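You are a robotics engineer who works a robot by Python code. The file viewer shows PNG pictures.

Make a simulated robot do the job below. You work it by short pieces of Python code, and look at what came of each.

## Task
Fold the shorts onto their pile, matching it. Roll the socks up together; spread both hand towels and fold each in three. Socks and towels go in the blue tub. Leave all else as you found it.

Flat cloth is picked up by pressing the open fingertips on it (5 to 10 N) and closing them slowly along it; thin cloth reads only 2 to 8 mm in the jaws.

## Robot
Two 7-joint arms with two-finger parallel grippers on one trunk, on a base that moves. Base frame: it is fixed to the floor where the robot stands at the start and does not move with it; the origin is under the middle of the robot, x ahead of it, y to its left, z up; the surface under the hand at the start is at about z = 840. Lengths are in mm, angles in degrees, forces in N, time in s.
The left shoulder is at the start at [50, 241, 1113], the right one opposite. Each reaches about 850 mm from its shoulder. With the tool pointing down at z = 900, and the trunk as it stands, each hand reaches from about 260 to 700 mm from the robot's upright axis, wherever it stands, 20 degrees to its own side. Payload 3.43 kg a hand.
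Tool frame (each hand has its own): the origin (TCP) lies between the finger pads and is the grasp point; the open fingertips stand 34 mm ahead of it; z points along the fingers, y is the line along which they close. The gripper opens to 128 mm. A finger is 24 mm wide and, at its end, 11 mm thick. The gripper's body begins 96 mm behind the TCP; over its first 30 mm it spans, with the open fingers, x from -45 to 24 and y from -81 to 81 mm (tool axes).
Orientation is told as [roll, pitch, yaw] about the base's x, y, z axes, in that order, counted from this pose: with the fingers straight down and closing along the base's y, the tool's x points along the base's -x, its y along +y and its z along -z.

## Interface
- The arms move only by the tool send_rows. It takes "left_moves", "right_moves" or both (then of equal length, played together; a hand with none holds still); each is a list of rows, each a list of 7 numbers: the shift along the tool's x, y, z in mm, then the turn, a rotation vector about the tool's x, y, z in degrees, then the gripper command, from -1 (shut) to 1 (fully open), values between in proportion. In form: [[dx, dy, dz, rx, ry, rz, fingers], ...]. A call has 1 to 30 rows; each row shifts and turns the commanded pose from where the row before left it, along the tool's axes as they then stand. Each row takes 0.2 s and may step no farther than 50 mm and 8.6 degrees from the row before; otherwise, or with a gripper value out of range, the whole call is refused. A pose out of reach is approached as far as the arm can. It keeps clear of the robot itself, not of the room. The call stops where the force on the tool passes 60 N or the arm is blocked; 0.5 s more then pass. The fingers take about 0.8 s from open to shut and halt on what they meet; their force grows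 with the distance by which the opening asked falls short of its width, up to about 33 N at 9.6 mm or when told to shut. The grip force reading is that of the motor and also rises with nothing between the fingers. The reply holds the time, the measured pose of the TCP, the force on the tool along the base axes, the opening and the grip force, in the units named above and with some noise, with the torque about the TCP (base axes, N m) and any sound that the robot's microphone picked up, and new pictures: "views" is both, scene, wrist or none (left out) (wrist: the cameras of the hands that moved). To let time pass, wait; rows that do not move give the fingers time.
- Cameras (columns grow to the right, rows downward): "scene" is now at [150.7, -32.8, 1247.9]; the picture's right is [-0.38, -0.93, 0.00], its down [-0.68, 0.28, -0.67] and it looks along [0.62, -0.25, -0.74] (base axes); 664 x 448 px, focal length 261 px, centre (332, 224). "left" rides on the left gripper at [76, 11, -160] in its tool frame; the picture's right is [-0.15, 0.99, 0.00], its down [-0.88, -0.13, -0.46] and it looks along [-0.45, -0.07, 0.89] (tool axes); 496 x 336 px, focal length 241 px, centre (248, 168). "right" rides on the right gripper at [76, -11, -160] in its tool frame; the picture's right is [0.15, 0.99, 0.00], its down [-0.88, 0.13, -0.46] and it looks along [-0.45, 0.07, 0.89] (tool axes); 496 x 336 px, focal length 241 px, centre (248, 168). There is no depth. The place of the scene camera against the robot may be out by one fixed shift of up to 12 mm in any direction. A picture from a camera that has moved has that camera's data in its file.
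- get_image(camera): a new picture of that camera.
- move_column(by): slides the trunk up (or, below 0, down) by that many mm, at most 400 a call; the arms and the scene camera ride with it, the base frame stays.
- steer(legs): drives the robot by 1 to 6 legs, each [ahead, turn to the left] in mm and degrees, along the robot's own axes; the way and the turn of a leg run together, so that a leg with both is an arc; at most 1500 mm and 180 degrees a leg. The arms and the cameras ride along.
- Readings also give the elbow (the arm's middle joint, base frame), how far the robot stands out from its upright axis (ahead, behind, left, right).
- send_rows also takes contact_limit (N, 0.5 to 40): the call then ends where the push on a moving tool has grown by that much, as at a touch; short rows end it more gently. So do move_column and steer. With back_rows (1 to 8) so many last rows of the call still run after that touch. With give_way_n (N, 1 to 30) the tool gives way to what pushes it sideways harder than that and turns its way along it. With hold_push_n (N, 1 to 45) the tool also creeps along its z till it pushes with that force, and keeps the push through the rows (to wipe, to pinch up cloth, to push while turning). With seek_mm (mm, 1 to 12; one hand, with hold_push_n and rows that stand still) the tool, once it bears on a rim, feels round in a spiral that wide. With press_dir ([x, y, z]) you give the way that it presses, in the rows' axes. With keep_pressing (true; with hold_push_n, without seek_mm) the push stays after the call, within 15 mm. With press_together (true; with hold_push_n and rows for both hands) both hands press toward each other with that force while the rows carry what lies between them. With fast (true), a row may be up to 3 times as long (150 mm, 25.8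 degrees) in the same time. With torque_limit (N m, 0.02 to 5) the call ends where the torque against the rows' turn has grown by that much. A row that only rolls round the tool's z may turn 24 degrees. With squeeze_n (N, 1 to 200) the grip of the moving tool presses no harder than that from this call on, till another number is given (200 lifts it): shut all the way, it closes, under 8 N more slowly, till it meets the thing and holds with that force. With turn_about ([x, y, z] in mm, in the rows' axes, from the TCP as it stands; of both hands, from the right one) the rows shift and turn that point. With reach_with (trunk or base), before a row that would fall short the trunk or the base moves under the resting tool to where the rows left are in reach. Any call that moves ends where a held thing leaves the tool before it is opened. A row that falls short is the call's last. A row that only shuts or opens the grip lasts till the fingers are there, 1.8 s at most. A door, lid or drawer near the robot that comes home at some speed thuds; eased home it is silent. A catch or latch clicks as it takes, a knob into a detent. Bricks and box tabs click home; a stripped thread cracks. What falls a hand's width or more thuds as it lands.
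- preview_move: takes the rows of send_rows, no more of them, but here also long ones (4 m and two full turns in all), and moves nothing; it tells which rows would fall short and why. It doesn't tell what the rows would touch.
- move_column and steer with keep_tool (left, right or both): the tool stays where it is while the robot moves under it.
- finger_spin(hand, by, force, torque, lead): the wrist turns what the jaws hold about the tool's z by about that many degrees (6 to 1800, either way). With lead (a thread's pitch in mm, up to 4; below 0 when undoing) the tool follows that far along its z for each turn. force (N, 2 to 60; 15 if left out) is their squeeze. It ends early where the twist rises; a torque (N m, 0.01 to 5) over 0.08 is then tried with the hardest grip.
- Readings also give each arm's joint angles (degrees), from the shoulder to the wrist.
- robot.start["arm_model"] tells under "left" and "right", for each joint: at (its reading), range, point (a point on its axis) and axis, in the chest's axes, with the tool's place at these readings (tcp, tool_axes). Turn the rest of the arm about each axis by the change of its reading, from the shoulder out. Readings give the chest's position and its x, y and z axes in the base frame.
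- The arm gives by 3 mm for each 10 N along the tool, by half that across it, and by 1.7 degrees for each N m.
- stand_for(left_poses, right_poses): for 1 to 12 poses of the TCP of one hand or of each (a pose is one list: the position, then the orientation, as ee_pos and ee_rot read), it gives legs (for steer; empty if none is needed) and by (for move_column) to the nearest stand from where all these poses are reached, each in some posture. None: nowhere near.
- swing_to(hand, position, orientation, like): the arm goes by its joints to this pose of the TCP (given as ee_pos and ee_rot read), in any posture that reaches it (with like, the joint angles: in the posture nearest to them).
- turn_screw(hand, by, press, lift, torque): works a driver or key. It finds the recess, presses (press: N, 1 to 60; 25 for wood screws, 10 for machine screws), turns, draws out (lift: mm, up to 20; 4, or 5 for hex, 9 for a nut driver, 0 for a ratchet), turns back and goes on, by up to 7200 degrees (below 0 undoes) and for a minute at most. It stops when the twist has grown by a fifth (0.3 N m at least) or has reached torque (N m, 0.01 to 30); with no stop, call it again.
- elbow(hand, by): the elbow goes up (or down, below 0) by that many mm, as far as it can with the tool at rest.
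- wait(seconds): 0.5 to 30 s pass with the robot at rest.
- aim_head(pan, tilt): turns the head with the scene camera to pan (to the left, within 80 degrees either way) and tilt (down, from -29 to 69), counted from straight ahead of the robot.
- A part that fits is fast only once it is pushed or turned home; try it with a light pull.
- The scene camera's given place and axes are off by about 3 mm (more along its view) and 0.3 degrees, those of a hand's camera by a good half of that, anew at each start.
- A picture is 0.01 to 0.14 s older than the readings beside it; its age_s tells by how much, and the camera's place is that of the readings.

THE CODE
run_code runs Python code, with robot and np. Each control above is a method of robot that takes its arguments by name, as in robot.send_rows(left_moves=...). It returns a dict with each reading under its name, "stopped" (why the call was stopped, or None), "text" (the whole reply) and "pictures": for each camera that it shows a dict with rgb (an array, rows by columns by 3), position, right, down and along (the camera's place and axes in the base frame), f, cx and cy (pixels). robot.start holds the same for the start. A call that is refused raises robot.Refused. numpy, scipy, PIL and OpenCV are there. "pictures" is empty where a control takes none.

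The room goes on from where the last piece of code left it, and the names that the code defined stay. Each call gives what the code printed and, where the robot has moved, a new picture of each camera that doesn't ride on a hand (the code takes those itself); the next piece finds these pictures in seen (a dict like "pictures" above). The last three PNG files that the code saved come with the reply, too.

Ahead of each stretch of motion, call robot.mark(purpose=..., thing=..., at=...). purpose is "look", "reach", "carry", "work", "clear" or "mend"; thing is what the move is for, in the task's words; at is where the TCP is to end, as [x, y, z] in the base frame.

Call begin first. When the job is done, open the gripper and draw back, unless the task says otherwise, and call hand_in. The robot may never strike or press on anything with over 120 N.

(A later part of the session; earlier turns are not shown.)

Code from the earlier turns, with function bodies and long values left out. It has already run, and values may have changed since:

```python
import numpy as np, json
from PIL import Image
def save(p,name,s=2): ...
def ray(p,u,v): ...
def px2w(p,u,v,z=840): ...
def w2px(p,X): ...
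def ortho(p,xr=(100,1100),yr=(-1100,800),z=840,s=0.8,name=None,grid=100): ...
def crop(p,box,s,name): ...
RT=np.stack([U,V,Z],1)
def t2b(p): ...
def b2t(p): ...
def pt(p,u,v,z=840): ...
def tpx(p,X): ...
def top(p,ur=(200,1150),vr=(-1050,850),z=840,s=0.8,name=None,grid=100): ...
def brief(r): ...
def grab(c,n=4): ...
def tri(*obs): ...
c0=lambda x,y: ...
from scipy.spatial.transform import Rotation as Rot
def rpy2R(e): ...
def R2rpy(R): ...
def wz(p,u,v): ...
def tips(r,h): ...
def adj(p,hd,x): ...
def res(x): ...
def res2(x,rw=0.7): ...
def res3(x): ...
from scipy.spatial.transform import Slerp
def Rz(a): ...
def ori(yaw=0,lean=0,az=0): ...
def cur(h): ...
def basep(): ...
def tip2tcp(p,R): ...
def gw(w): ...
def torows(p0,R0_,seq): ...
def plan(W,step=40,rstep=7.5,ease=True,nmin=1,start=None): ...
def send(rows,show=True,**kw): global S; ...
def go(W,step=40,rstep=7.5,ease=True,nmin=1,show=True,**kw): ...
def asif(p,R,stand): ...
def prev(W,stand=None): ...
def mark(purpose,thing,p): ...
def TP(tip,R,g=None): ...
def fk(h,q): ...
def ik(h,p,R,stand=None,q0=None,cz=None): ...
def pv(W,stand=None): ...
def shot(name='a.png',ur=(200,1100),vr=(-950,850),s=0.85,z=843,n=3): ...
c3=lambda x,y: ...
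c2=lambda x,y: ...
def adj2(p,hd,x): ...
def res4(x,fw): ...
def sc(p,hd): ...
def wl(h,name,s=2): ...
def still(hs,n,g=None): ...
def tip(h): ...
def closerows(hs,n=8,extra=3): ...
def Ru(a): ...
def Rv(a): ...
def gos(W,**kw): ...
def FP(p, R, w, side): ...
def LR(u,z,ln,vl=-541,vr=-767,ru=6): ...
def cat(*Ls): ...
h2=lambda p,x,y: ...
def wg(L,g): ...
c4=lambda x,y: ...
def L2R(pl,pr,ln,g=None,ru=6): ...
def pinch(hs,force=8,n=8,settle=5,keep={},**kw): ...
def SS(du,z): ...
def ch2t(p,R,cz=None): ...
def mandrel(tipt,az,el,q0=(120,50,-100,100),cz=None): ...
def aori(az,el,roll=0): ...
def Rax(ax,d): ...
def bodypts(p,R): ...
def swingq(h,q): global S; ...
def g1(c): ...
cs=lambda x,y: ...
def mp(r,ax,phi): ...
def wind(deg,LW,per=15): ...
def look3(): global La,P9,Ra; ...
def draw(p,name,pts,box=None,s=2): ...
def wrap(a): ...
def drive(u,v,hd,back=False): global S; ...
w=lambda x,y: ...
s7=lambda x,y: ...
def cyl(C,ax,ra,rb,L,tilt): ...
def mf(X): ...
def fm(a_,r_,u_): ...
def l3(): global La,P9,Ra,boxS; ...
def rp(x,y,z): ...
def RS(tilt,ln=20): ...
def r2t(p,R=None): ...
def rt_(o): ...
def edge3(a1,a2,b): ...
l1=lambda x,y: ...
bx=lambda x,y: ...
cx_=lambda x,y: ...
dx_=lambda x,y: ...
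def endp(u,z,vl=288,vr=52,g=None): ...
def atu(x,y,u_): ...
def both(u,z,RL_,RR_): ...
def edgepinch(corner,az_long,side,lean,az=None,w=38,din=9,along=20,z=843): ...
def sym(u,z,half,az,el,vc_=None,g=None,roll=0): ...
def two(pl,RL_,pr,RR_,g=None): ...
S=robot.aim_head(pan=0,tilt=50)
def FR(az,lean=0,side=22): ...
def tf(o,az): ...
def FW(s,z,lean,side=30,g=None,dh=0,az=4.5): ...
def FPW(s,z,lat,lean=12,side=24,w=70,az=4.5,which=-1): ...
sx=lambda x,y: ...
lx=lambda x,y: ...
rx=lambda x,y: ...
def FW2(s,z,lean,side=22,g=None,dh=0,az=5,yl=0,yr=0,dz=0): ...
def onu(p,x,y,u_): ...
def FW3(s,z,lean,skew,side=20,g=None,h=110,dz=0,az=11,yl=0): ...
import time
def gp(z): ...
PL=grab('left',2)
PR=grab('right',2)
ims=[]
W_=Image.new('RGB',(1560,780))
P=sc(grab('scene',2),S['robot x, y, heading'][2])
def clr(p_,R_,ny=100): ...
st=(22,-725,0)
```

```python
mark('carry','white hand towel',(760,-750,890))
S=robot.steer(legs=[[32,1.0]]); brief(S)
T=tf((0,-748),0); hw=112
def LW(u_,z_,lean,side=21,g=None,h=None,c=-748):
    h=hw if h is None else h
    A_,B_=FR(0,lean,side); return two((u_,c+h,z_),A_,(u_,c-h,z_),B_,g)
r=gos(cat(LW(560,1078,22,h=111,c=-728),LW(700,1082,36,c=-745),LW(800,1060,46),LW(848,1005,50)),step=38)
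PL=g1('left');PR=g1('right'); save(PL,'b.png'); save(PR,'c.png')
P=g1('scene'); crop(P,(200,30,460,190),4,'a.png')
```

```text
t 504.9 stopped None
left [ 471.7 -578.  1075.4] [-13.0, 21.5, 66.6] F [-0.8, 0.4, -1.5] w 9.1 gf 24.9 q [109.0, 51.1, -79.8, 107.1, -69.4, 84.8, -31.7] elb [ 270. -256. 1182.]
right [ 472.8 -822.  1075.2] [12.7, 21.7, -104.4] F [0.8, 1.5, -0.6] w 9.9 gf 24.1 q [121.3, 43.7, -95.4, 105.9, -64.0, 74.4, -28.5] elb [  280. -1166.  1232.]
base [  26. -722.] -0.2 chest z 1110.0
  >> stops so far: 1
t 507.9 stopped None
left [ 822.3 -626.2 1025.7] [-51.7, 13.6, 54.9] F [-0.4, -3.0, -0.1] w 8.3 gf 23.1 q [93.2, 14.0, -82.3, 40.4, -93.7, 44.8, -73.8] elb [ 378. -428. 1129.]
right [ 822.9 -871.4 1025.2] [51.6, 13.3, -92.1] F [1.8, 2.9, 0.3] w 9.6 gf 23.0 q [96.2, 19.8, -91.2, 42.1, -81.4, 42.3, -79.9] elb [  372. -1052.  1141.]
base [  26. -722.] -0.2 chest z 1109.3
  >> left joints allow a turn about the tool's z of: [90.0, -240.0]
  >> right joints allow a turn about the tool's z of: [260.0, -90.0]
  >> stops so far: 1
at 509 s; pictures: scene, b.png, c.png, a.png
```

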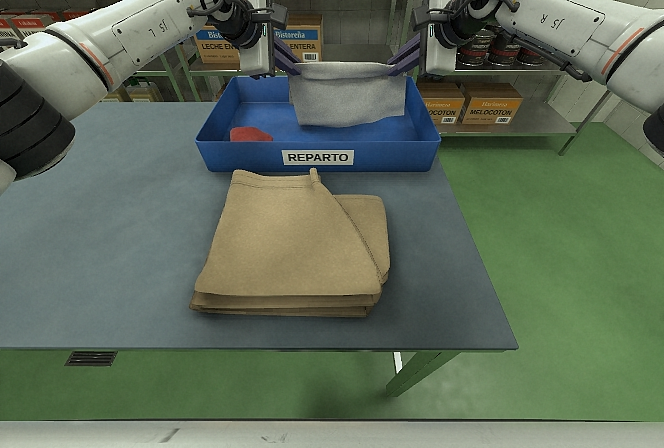

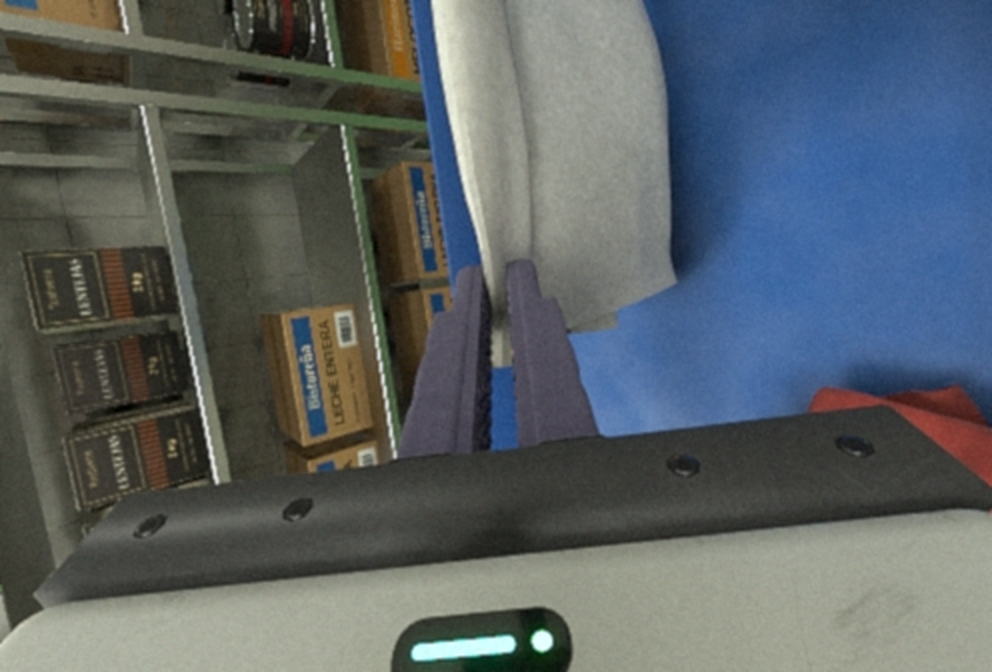

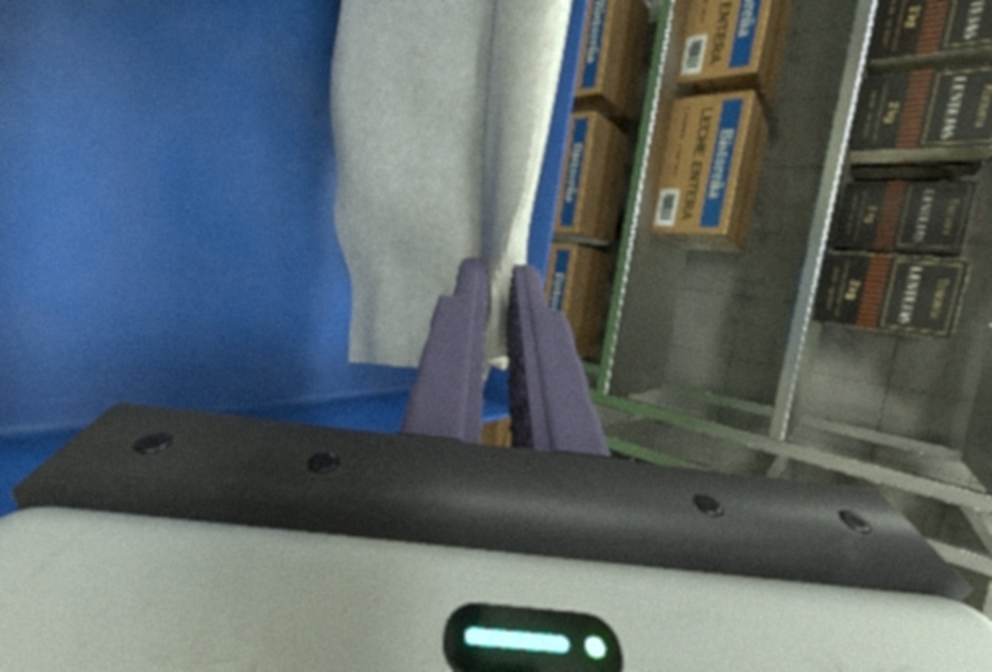

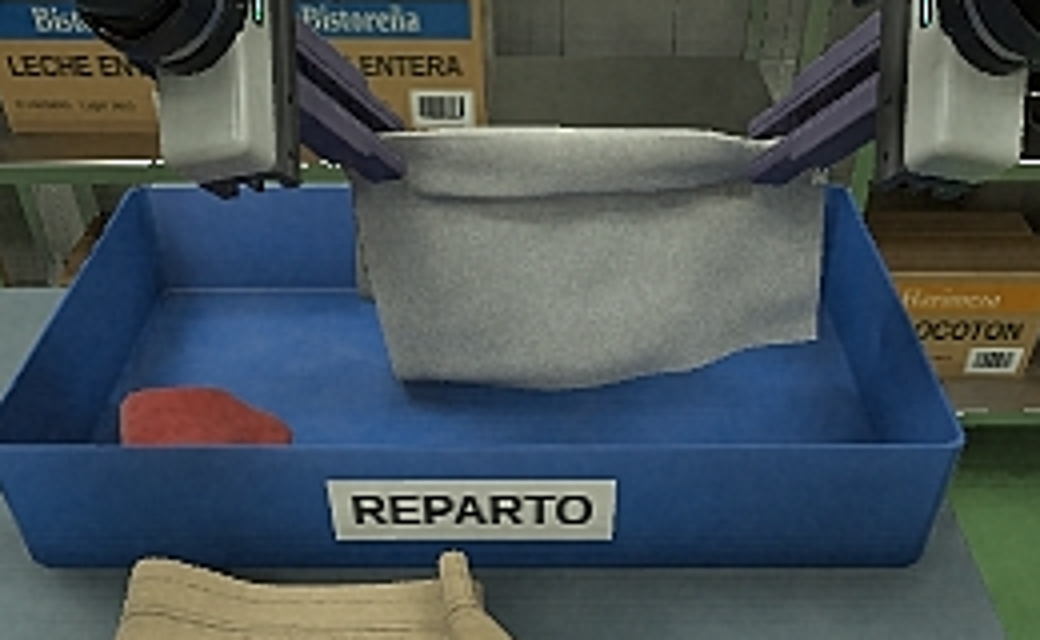

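```python
def cs(x,y): return (P,200+x/4,30+y/4)
print('hem L',tri(cs(397,380),h2(PL,677,283)))
print('fold L',tri(cs(360,297),h2(PL,617,328)))
print('hem R',tri(cs(817,339),h2(PR,350,362)))
print('hem mid',[onu(P,200+550/4,30+388/4,u_) for u_ in (850,865,880)])
print(tip('left'),tip('right'))
```

```text
hem L (array([ 854.6, -627.7,  856.4]), [0.9, 0.9])
fold L (array([ 858.5, -608.3,  913.7]), [1.0, 1.0])
hem R (array([ 870.4, -921.3,  878.8]), [4.0, 4.0])
hem mid [array([ 850., -738.,  853.]), array([ 865., -738.,  844.]), array([ 880., -738.,  836.])]
[ 846.49667049 -638.46205909 1005.21836437] [ 847.04810949 -859.07919232 1004.64741151]
at 509 s; pictures: none, as the robot has not moved
```

```python
r=gos(cat(LW(845,990,50),LW(826,974,48),LW(832,958,48),LW(842,946,48)),step=13)
PL=g1('left');PR=g1('right'); save(PL,'b.png'); save(PR,'c.png')
P=g1('scene'); crop(P,(200,30,460,190),4,'a.png')
```

```text
t 511.0 stopped None
left [ 818.6 -624.5  967.2] [-50.2, 13.8, 55.1] F [-1.4, -3.2, 0.5] w 8.3 gf 23.0 q [88.1, 15.1, -83.6, 42.3, -94.9, 41.0, -73.2] elb [ 377. -423. 1103.]
right [ 818.8 -870.5  967.9] [50.1, 13.7, -92.8] F [1.3, 3.4, -0.2] w 9.6 gf 23.2 q [92.1, 20.8, -94.4, 44.5, -81.7, 37.4, -77.9] elb [  372. -1058.  1120.]
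base [  26. -722.] -0.2 chest z 1110.7
  >> left joints allow a turn about the tool's z of: [90.0, -250.0]
  >> right joints allow a turn about the tool's z of: [270.0, -90.0]
  >> stops so far: 1
at 511 s; pictures: scene, b.png, c.png, a.png
```

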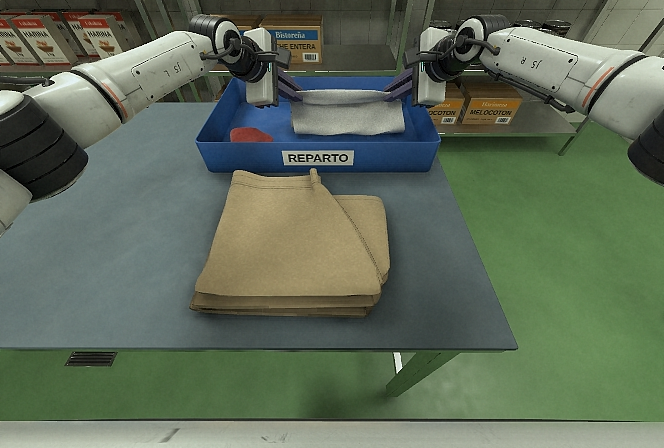

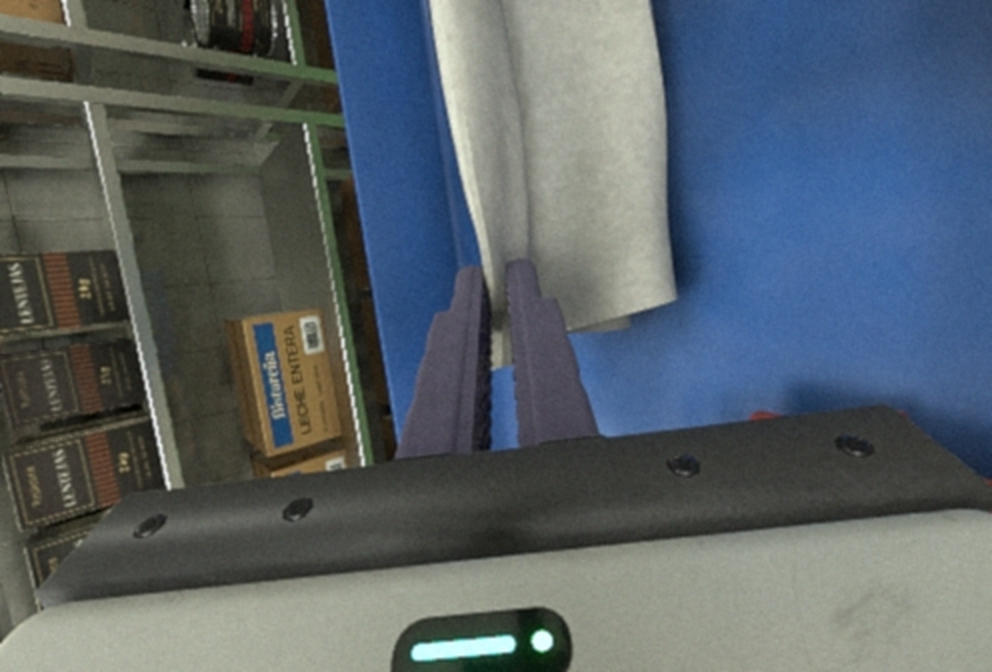

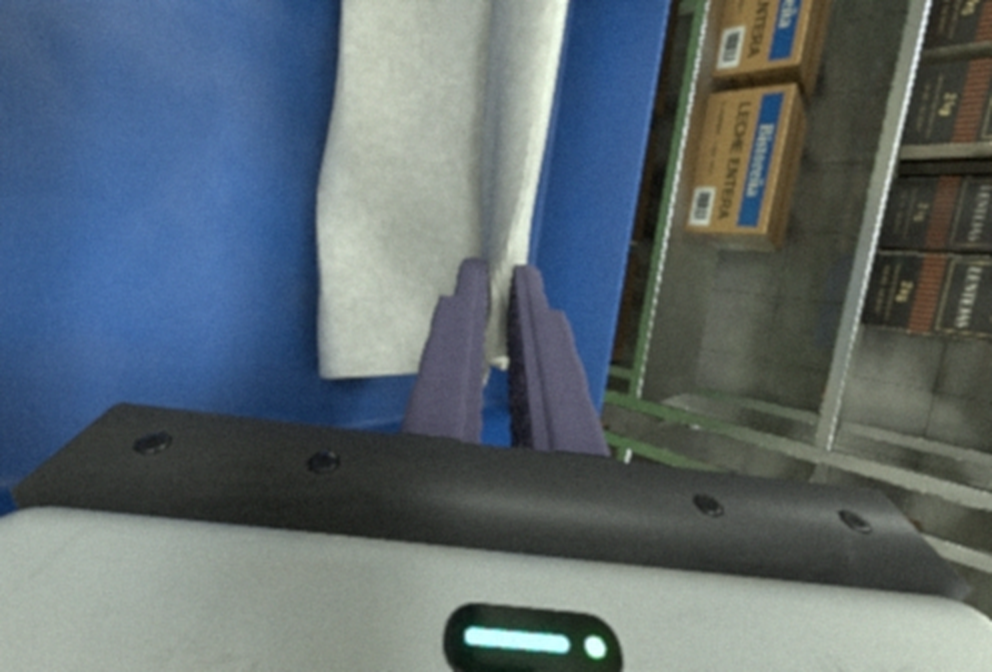

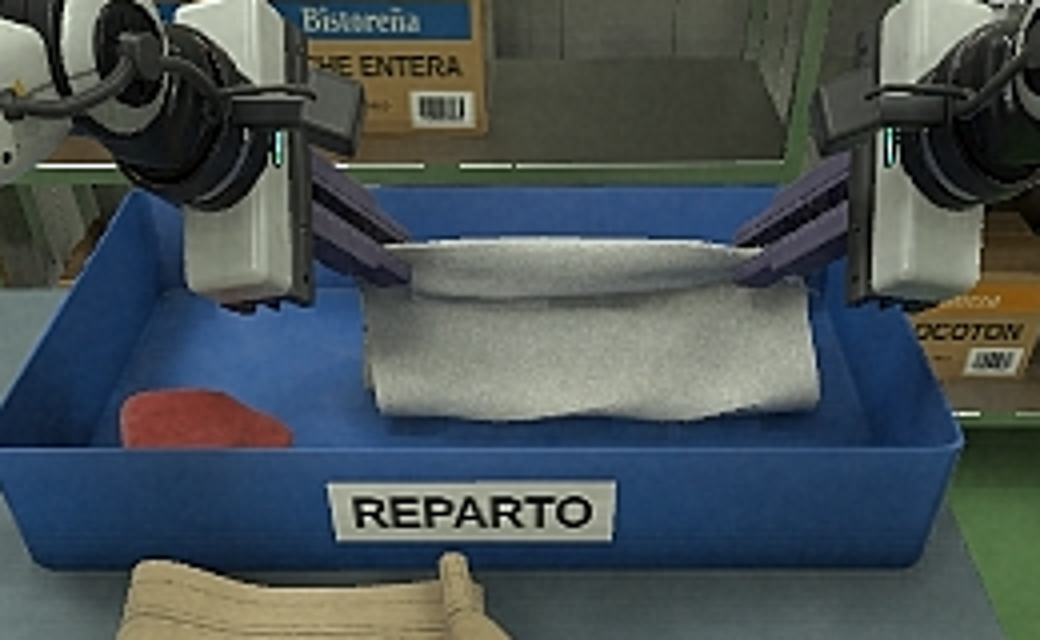

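```python
r=gos(cat(LW(838,935,45),LW(815,918,38),LW(785,897,30),LW(762,880,25)),step=15)
PL=g1('left');PR=g1('right'); save(PL,'b.png'); save(PR,'c.png')
P=g1('scene'); crop(P,(200,30,460,190),4,'a.png')
```

```text
t 513.6 stopped None
left [ 749.4 -623.8  909.7] [-27.1, 18.9, 61.7] F [1.9, -5.1, -0.2] w 8.3 gf 22.6 q [87.4, 15.1, -83.2, 42.1, -86.9, 60.8, -70.6] elb [ 377. -423. 1099.]
right [ 749.7 -871.5  909.5] [27.3, 19.1, -99.4] F [2.1, 3.1, 1.2] w 9.6 gf 22.9 q [91.3, 21.0, -94.2, 44.6, -75.0, 57.1, -74.6] elb [  371. -1059.  1116.]
base [  26. -722.] -0.2 chest z 1110.7
  >> left joints allow a turn about the tool's z of: [100.0, -240.0]
  >> right joints allow a turn about the tool's z of: [250.0, -90.0]
  >> stops so far: 1
at 514 s; pictures: scene, b.png, c.png, a.png
```

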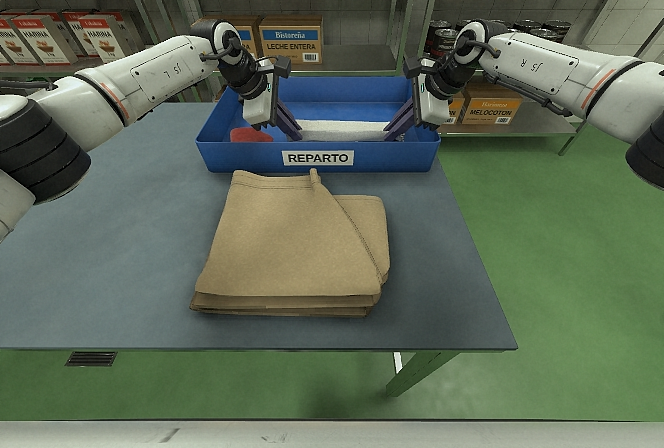

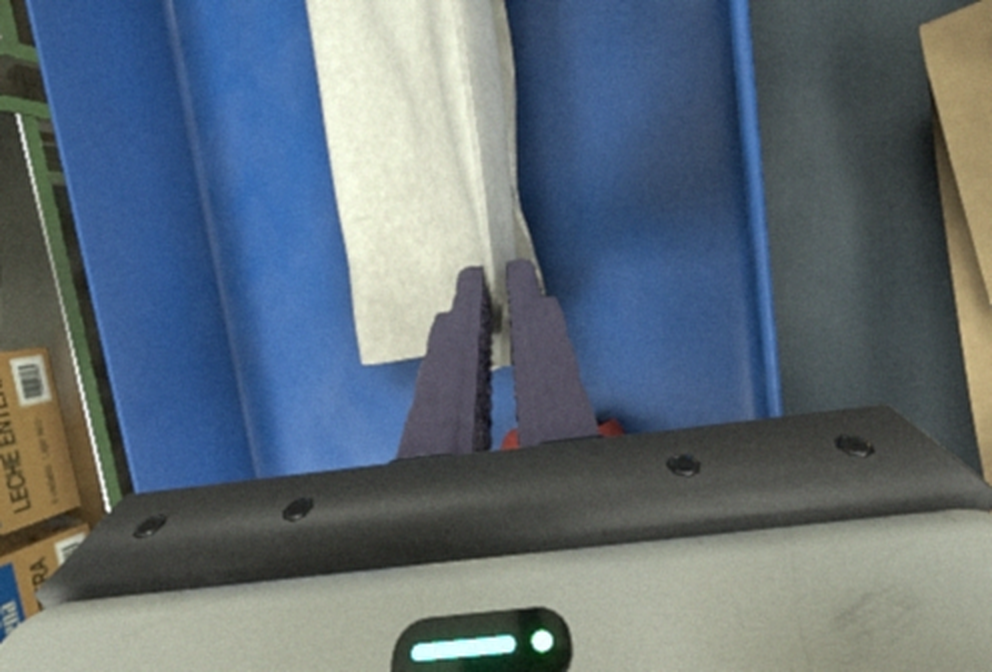

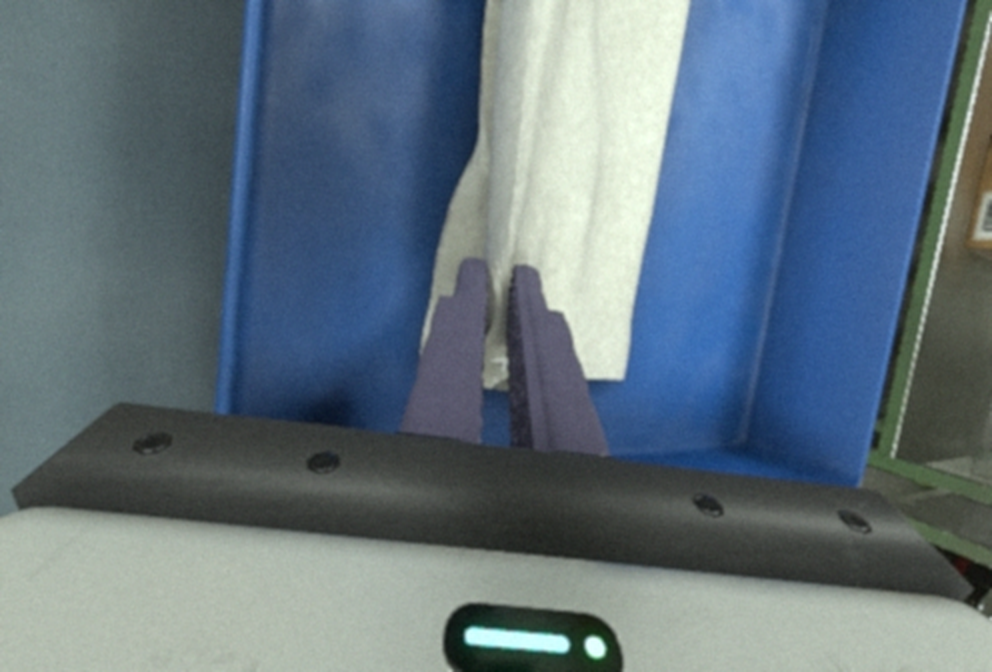

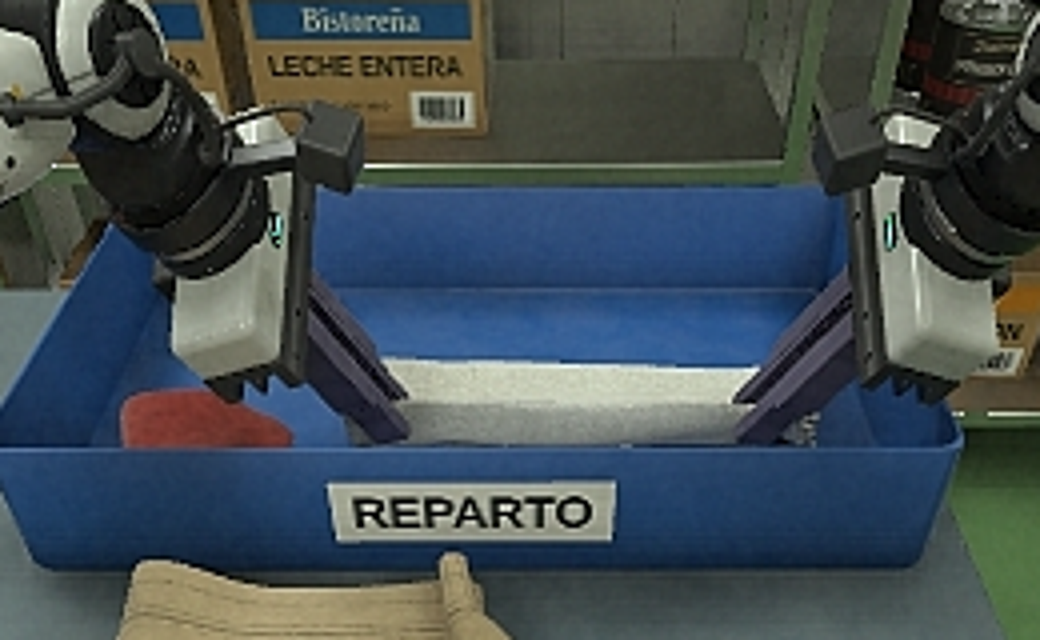

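```python
print([pt(p_,x/2,y/2,851).round() for p_,x,y in((PL,361,364),(PL,308,2),(PR,625,380),(PR,688,2))])
print('bulge',[pt(p_,x/2,y/2,853).round() for p_,x,y in((PL,540,280),(PL,517,150),(PR,421,350),(PR,450,205),(PR,480,100))])
print(tip('left'),tip('right'))
PL=grab('left',3);PR=grab('right',3); crop(PL,(140,0,330,220),4,'b.png'); crop(PR,(170,0,360,220),4,'c.png')
```

```text
[array([ 879., -602.,  851.]), array([ 873., -809.,  851.]), array([ 877., -903.,  851.]), array([ 877., -686.,  851.])]
bulge [array([ 753., -638.,  853.]), array([ 756., -698.,  853.]), array([ 744., -891.,  853.]), array([ 750., -824.,  853.]), array([ 758., -775.,  853.])]
[ 763.05951258 -635.99827684  881.06461178] [ 763.51647021 -859.17594617  880.95027183]
at 514 s; pictures: b.png, c.png
```

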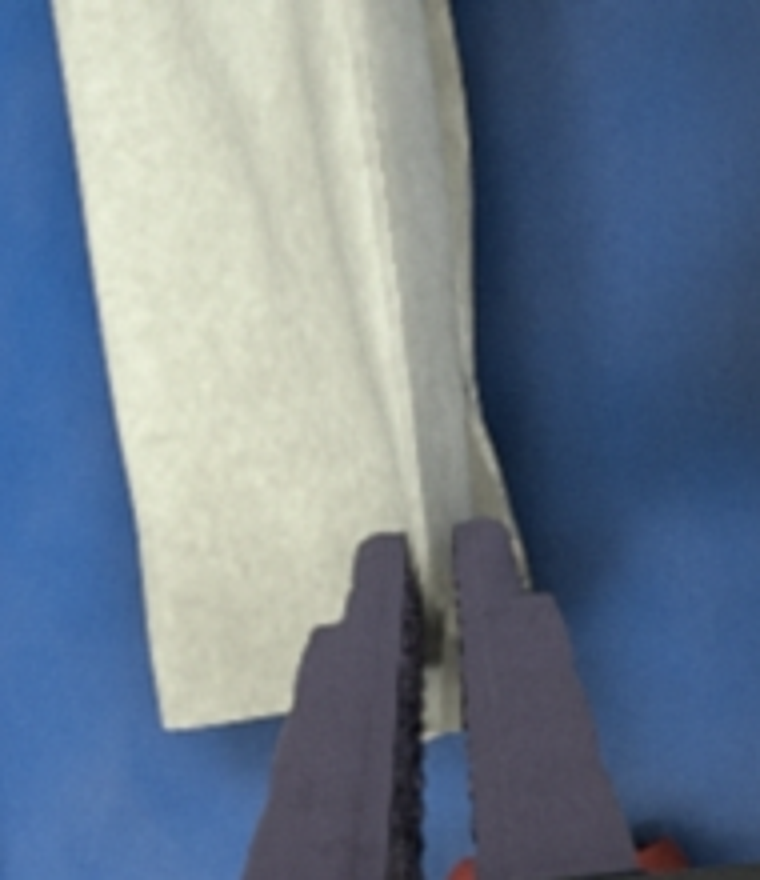

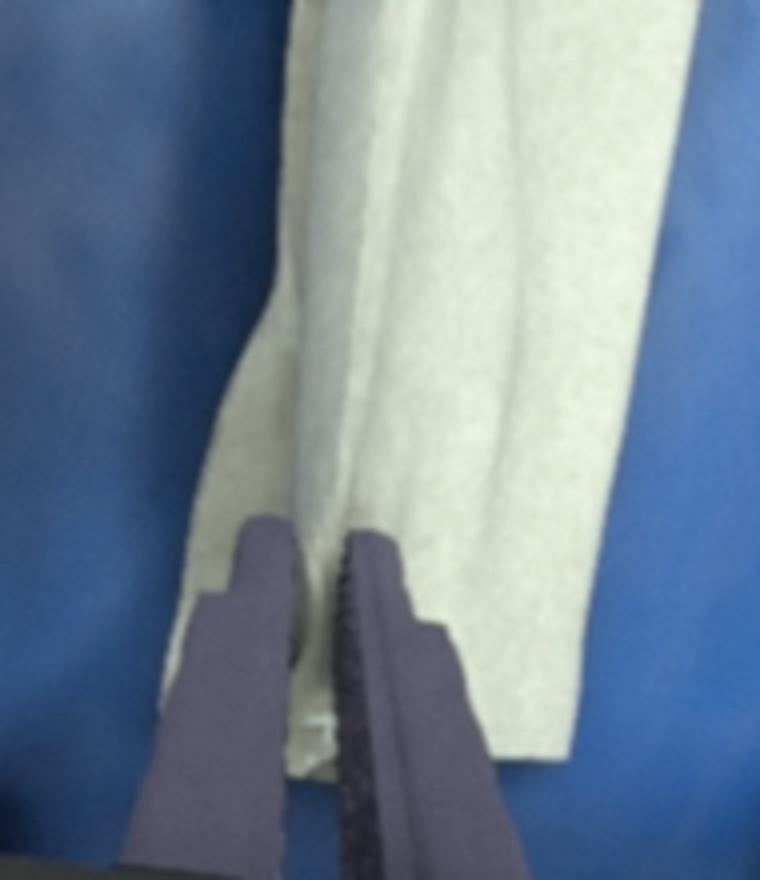

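```python
r=gos(cat(LW(759,869,22)),step=10,show=False)
mark('clear','white hand towel',(750,-748,960))
r=gos(cat(LW(750,871,20,g=gw(22)),LW(736,875,17,g=gw(38)),LW(731,884,15,g=gw(40)),LW(738,915,16,g=gw(40)),LW(750,965,22,g=gw(40))),step=11)
PL=g1('left');PR=g1('right'); save(PL,'b.png'); save(PR,'c.png')
P=g1('scene'); crop(P,(200,30,460,190),4,'a.png')
```

```text
t 518.2 stopped None
left [ 738.8 -621.6  991.7] [-22.8, 19.0, 63.4] F [-0.7, -0.2, -2.1] w 39.5 gf 0.1 q [95.9, 11.8, -81.4, 35.4, -83.6, 73.2, -71.2] elb [ 379. -440. 1145.]
right [ 738.1 -873.1  989.6] [22.8, 18.8, -101.3] F [0.8, 0.9, 0.5] w 38.7 gf 0.2 q [99.1, 18.2, -92.4, 39.2, -72.8, 70.2, -73.8] elb [  372. -1044.  1157.]
base [  26. -722.] -0.2 chest z 1110.7
  >> left joints allow a turn about the tool's z of: [100.0, -240.0]
  >> right joints allow a turn about the tool's z of: [250.0, -100.0]
  >> stops so far: 1
at 518 s; pictures: scene, b.png, c.png, a.png
```

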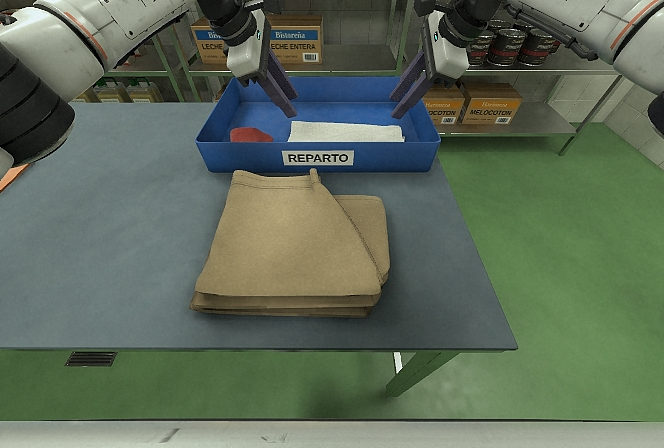

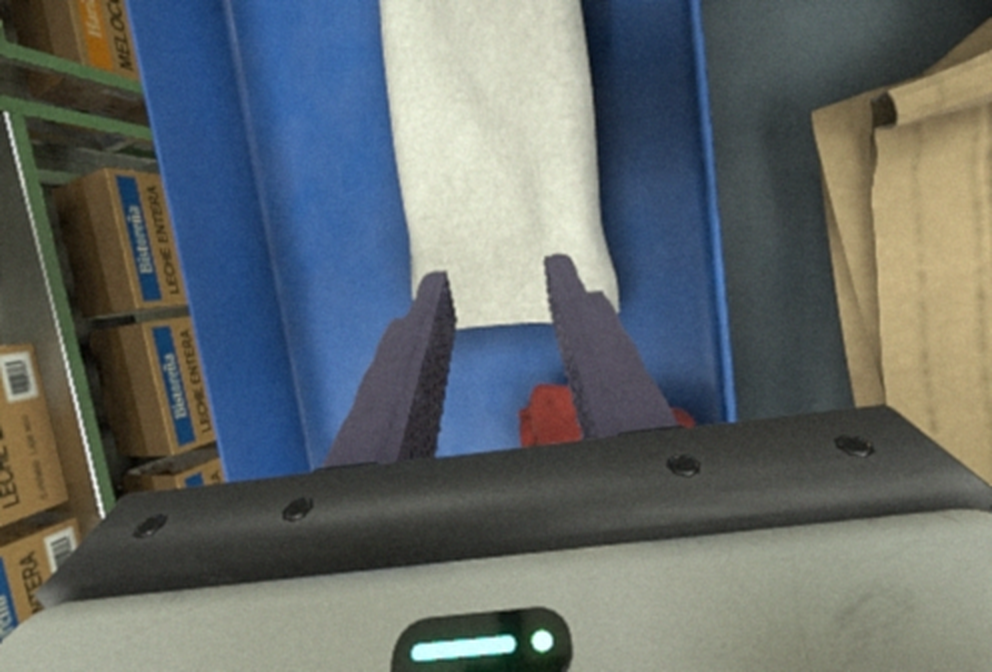

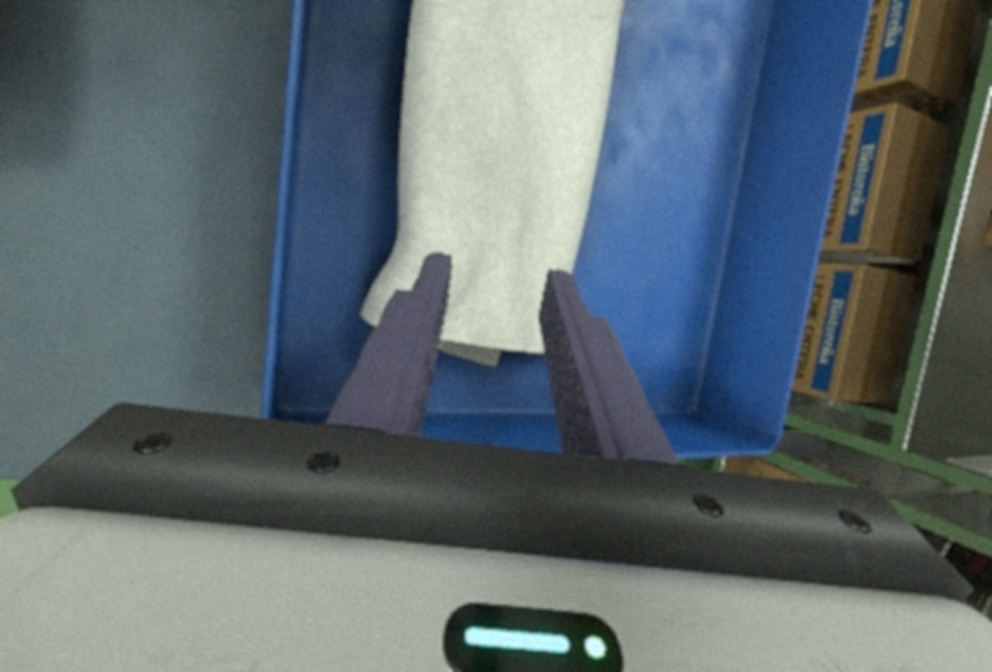

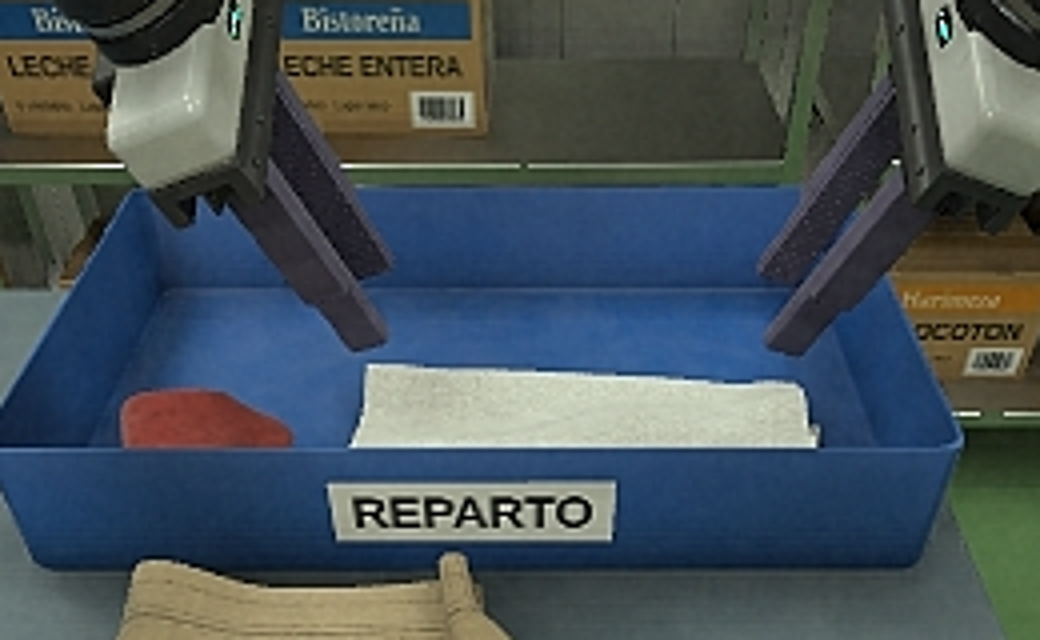

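```python
PL=grab('left',4);PR=grab('right',4)
top(PL,(660,930),(-960,-540),852,2.4,'b.png',50); top(PR,(660,930),(-960,-540),852,2.4,'c.png',50)
crop(PR,(160,110,320,200),6,'a.png')
```

```text
at 518 s; pictures: b.png, c.png, a.png
```

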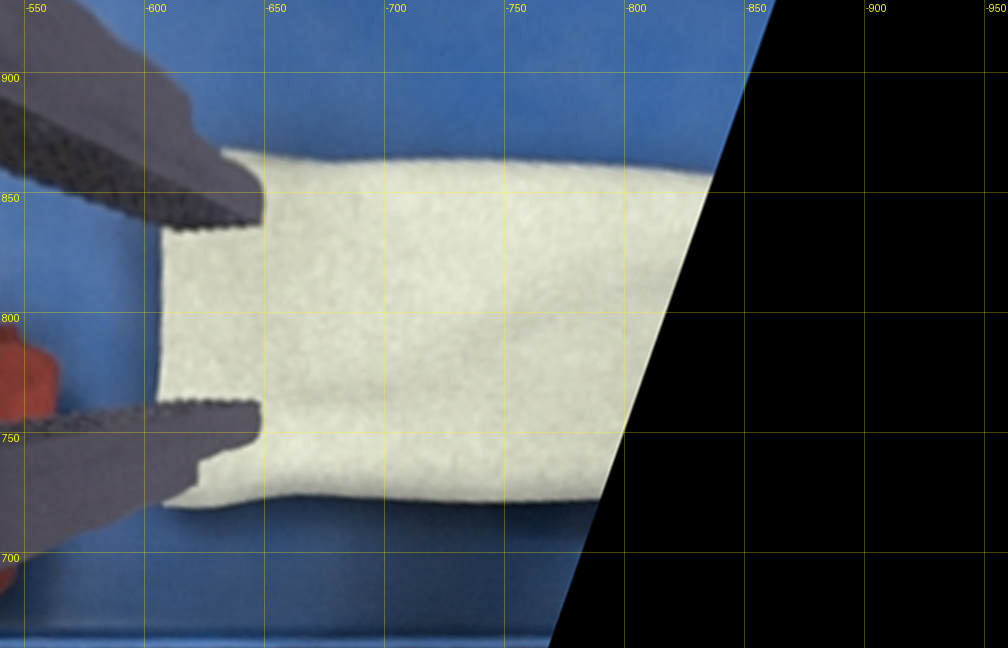

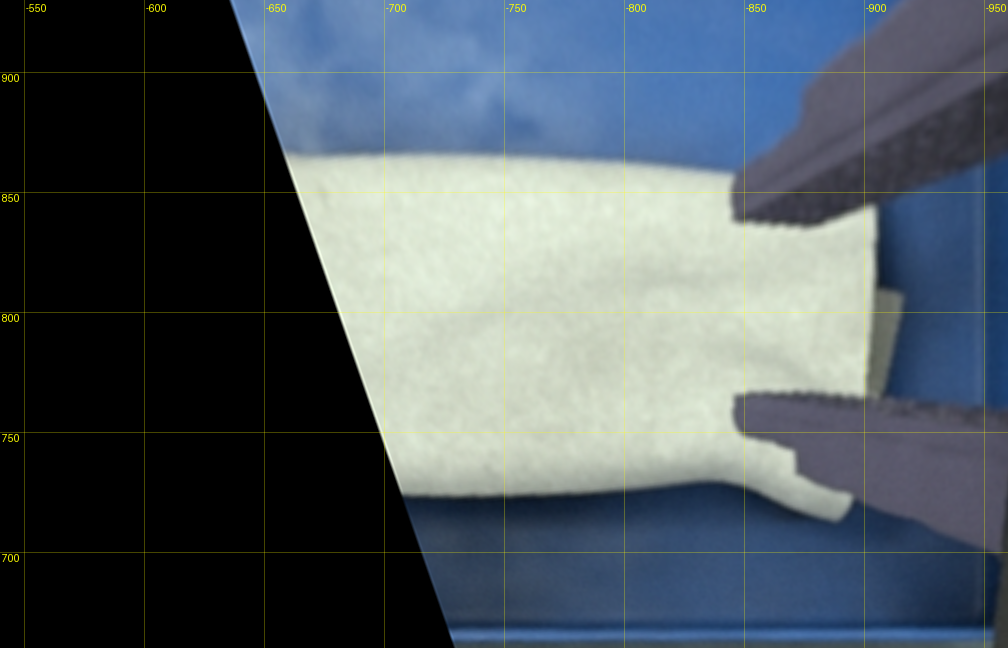

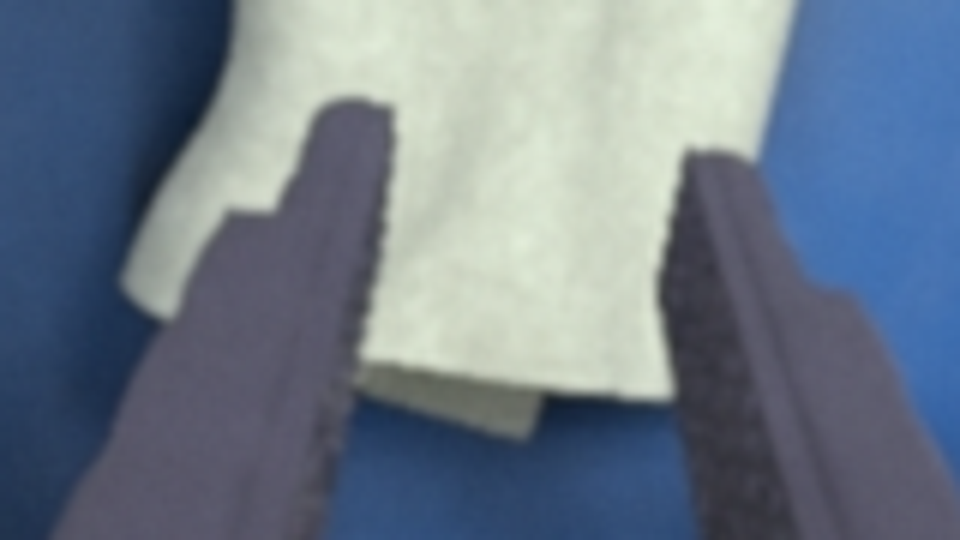

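```python
import cv2
from scipy.ndimage import gaussian_filter, map_coordinates, uniform_filter
def grabf(c,n=16):
    ps=[robot.get_image(camera=c)['pictures'][c] for _ in range(n)]
    p=dict(ps[-1]); p['g']=np.mean([q['rgb'].astype(float) for q in ps],0); p['rgb']=p['g'].astype(np.uint8); return p
def samp(p,U,V,z):
    X=np.stack([U,V,np.full_like(U,z)],-1)@RT.T-np.array(p['position'])
    d=X@np.array(p['along']); x=p['cx']+p['f']*(X@np.array(p['right']))/d; y=p['cy']+p['f']*(X@np.array(p['down']))/d
    g=p['g'].mean(2); return map_coordinates(g,[y-0.5,x-0.5],order=3,mode='constant',cval=np.nan) if False else map_coordinates(g,[y-0.5,x-0.5],order=1,mode='nearest'),(x>1)&(x<494)&(y>1)&(y<334)
PL=grabf('left');PR=grabf('right')
U,V=np.meshgrid(np.arange(715,875,1.),np.arange(-790,-705,1.),indexing='ij')
zs=np.arange(840,885,1.); C=[]
for z in zs:
    a,ma=samp(PL,U,V,z); b,mb=samp(PR,U,V,z); m=(ma&mb)*1.
    a=(gaussian_filter(a,0.7)-gaussian_filter(a,(0.7,4)))*m; b=(gaussian_filter(b,0.7)-gaussian_filter(b,(0.7,4)))*m
    f=lambda x:uniform_filter(x.sum(1),9)
    C.append(f(a*b)/np.sqrt(f(a*a)*f(b*b)+1e-9))
C=np.array(C)
for i in range(4,160,6): print(int(U[i,0]),zs[C[:,i].argmax()],round(C[:,i].max(),2))
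Image.fromarray(np.uint8(np.clip(C[::-1],0,1)*255)).resize((960,270),0).save('a.png')
```

```text
719 871.0 0.19
725 880.0 0.37
731 882.0 0.51
737 883.0 0.41
743 884.0 0.35
749 884.0 0.33
755 883.0 0.3
761 884.0 0.31
767 850.0 0.34
773 849.0 0.2
779 879.0 0.31
785 848.0 0.21
791 855.0 0.16
797 865.0 0.26
803 864.0 0.28
809 864.0 0.44
815 863.0 0.49
821 863.0 0.59
827 864.0 0.53
833 867.0 0.65
839 868.0 0.59
845 869.0 0.37
851 884.0 0.24
857 877.0 0.36
863 872.0 0.28
869 866.0 0.22
at 518 s; pictures: a.png
```

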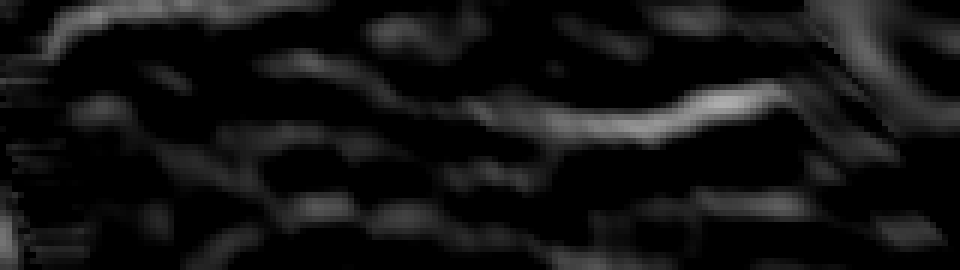

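```python
for z in (865,880):
    print(z,'L',[pt(PL,x/2,y/2,z).round() for x,y in((552,323),(458,328),(618,308),(600,200))],'R',[pt(PR,x/2,y/2,z).round() for x,y in((361,316),(378,328),(442,340),(542,353),(398,220))])
st=None
def VP(u_,z_,lean,vl,vr,az=8,g=None,ul=0,zl=0):
    "closing across the towel; (u_,v,z_) is the lower fingertip edge's middle"
    o={}
    for h,v_,a,du,dz in (('left',vl,-az,ul,zl),('right',vr,az,0,0)):
        R_=aori(a,-(90-lean),0); o[h]=TP(np.array([u_+du,v_,z_+dz])+R_[:,0]*11,R_,g)
    return o
for u_,z_,lean in ((742,925,22),(742,855,22),(760,1130,55),(700,1110,30),(885,885,48),(845,848,36),(835,848,34),(870,1010,52),(715,865,24)):
    W_=VP(u_,z_,lean,-634,-868); o=[]
    for h in W_:
        p_,R_,_=W_[h]; q_,e_,_=ik(h,p_,R_); o.append((q_.tolist(),e_,clr(p_,R_)))
    print(u_,z_,lean,o)
```

```text
865 L [array([ 759., -607.,  865.]), array([ 826., -609.,  865.]), array([ 717., -612.,  865.]), array([ 721., -675.,  865.])] R [array([ 711., -888.,  865.]), array([ 722., -894.,  865.]), array([ 762., -899.,  865.]), array([ 835., -903.,  865.]), array([ 726., -831.,  865.])]
880 L [array([ 754., -608.,  880.]), array([ 817., -611.,  880.]), array([ 714., -613.,  880.]), array([ 718., -673.,  880.])] R [array([ 709., -887.,  880.]), array([ 718., -892.,  880.]), array([ 756., -897.,  880.]), array([ 826., -900.,  880.]), array([ 723., -832.,  880.])]
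742 925 22 [([97.0, 3.0, -90.0, 33.0, -95.0, 75.0, 23.0], 0.0, (113, 254)), ([102.0, 11.0, -104.0, 40.0, -81.0, 70.0, 21.0], 0.0, (113, 113))]
742 855 22 [([90.0, 4.0, -91.0, 36.0, -98.0, 70.0, 26.0], 0.0, (43, 229)), ([95.0, 12.0, -106.0, 43.0, -84.0, 64.0, 24.0], 0.0, (43, 43))]
760 1130 55 [([99.0, 19.0, -68.0, 71.0, -127.0, 75.0, 42.0], 0.0, (257, 347)), ([106.0, 29.0, -82.0, 74.0, -115.0, 66.0, 42.0], 0.0, (257, 257))]
700 1110 30 [([114.0, 11.0, -86.0, 50.0, -94.0, 86.0, 32.0], 0.0, (288, 366)), ([121.0, 18.0, -101.0, 55.0, -80.0, 79.0, 28.0], 0.0, (288, 286))]
885 885 48 [([86.0, -8.0, -91.0, 7.0, -99.0, 36.0, 12.0], 15.9, (76, 234)), ([87.0, -3.0, -102.0, 7.0, -82.0, 36.0, 4.0], 9.9, (76, 27))]
845 848 36 [([86.0, -8.0, -92.0, 8.0, -95.0, 47.0, 10.0], 17.8, (55, 229)), ([87.0, -3.0, -102.0, 7.0, -81.0, 47.0, 4.0], 11.9, (55, 13))]
835 848 34 [([86.0, -8.0, -92.0, 8.0, -95.0, 50.0, 10.0], 16.0, (52, 229)), ([87.0, -4.0, -102.0, 7.0, -81.0, 50.0, 4.0], 10.0, (52, 17))]
870 1010 52 [([97.0, -1.0, -90.0, 21.0, -103.0, 47.0, 20.0], 0.0, (157, 274)), ([100.0, 8.0, -102.0, 30.0, -92.0, 43.0, 20.0], 0.0, (157, 143))]
715 865 24 [([89.0, 13.0, -88.0, 56.0, -106.0, 72.0, 37.0], 0.0, (51, 232)), ([97.0, 20.0, -104.0, 60.0, -92.0, 63.0, 34.0], 0.0, (51, 50))]
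at 518 s; pictures: none, as the robot has not moved
```

```python
def VQ(pl,pr,ll,lr,al=-12,ar=4,g=None):
    o={}
    for h,p_,le,a in (('left',pl,ll,al),('right',pr,lr,ar)):
        R_=aori(a,-(90-le),0); o[h]=TP(np.array(p_,float)+R_[:,0]*11,R_,g)
    return o
for W_ in (VQ((823,-637,850),(808,-873,850),38,33),VQ((815,-637,905),(802,-873,905),38,33)):
    for h in W_:
        p_,R_,_=W_[h]; print(h,ik(h,p_,R_)[:2],clr(p_,R_))
mark('mend','white hand towel',(800,-755,880))
mid={}
Wf=VQ((812,-637,905),(800,-873,905),38,33,g=gw(36))
for h in Wf:
    p0,R0c=cur(h); Rm=Slerp([0,1],Rot.from_matrix([R0c,Wf[h][1]]))(0.7).as_matrix()
    mid[h]=TP((775,-634 if h=='left' else -868,962),Rm,gw(36))
r=gos(cat(mid,Wf),step=30,rstep=8)
PL=grab('left',2);PR=grab('right',2); save(PL,'b.png'); save(PR,'c.png')
```

```text
left (array([  86.,   -1.,  -91.,   22., -100.,   49.,   14.]), 0.0) (30, 231)
right (array([  91.,    5., -105.,   28.,  -88.,   53.,   22.]), 0.0) (38, 21)
left (array([  91.,    4.,  -89.,   32., -103.,   55.,   20.]), 0.0) (69, 246)
right (array([  97.,    8., -104.,   33.,  -88.,   57.,   24.]), 0.0) (80, 76)
t 521.2 stopped None
left [ 800.4 -633.4  938. ] [-0.3, 37.8, 149.3] F [1.1, 0.0, 1.5] w 36.4 gf 0.0 q [91.3, 4.0, -89.6, 31.9, -101.8, 55.3, 19.6] elb [ 384. -483. 1117.]
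right [ 790.  -873.7  939.9] [0.1, 32.8, 165.2] F [0.9, -0.3, 0.4] w 35.9 gf 0.0 q [98.0, 8.0, -108.3, 34.4, -84.7, 56.8, 25.2] elb [ 383. -991. 1147.]
base [  26. -722.] -0.1 chest z 1110.4
  >> left joints allow a turn about the tool's z of: [190.0, -150.0]
  >> right joints allow a turn about the tool's z of: [150.0, -190.0]
  >> stops so far: 1
at 521 s; pictures: scene, b.png, c.png
```

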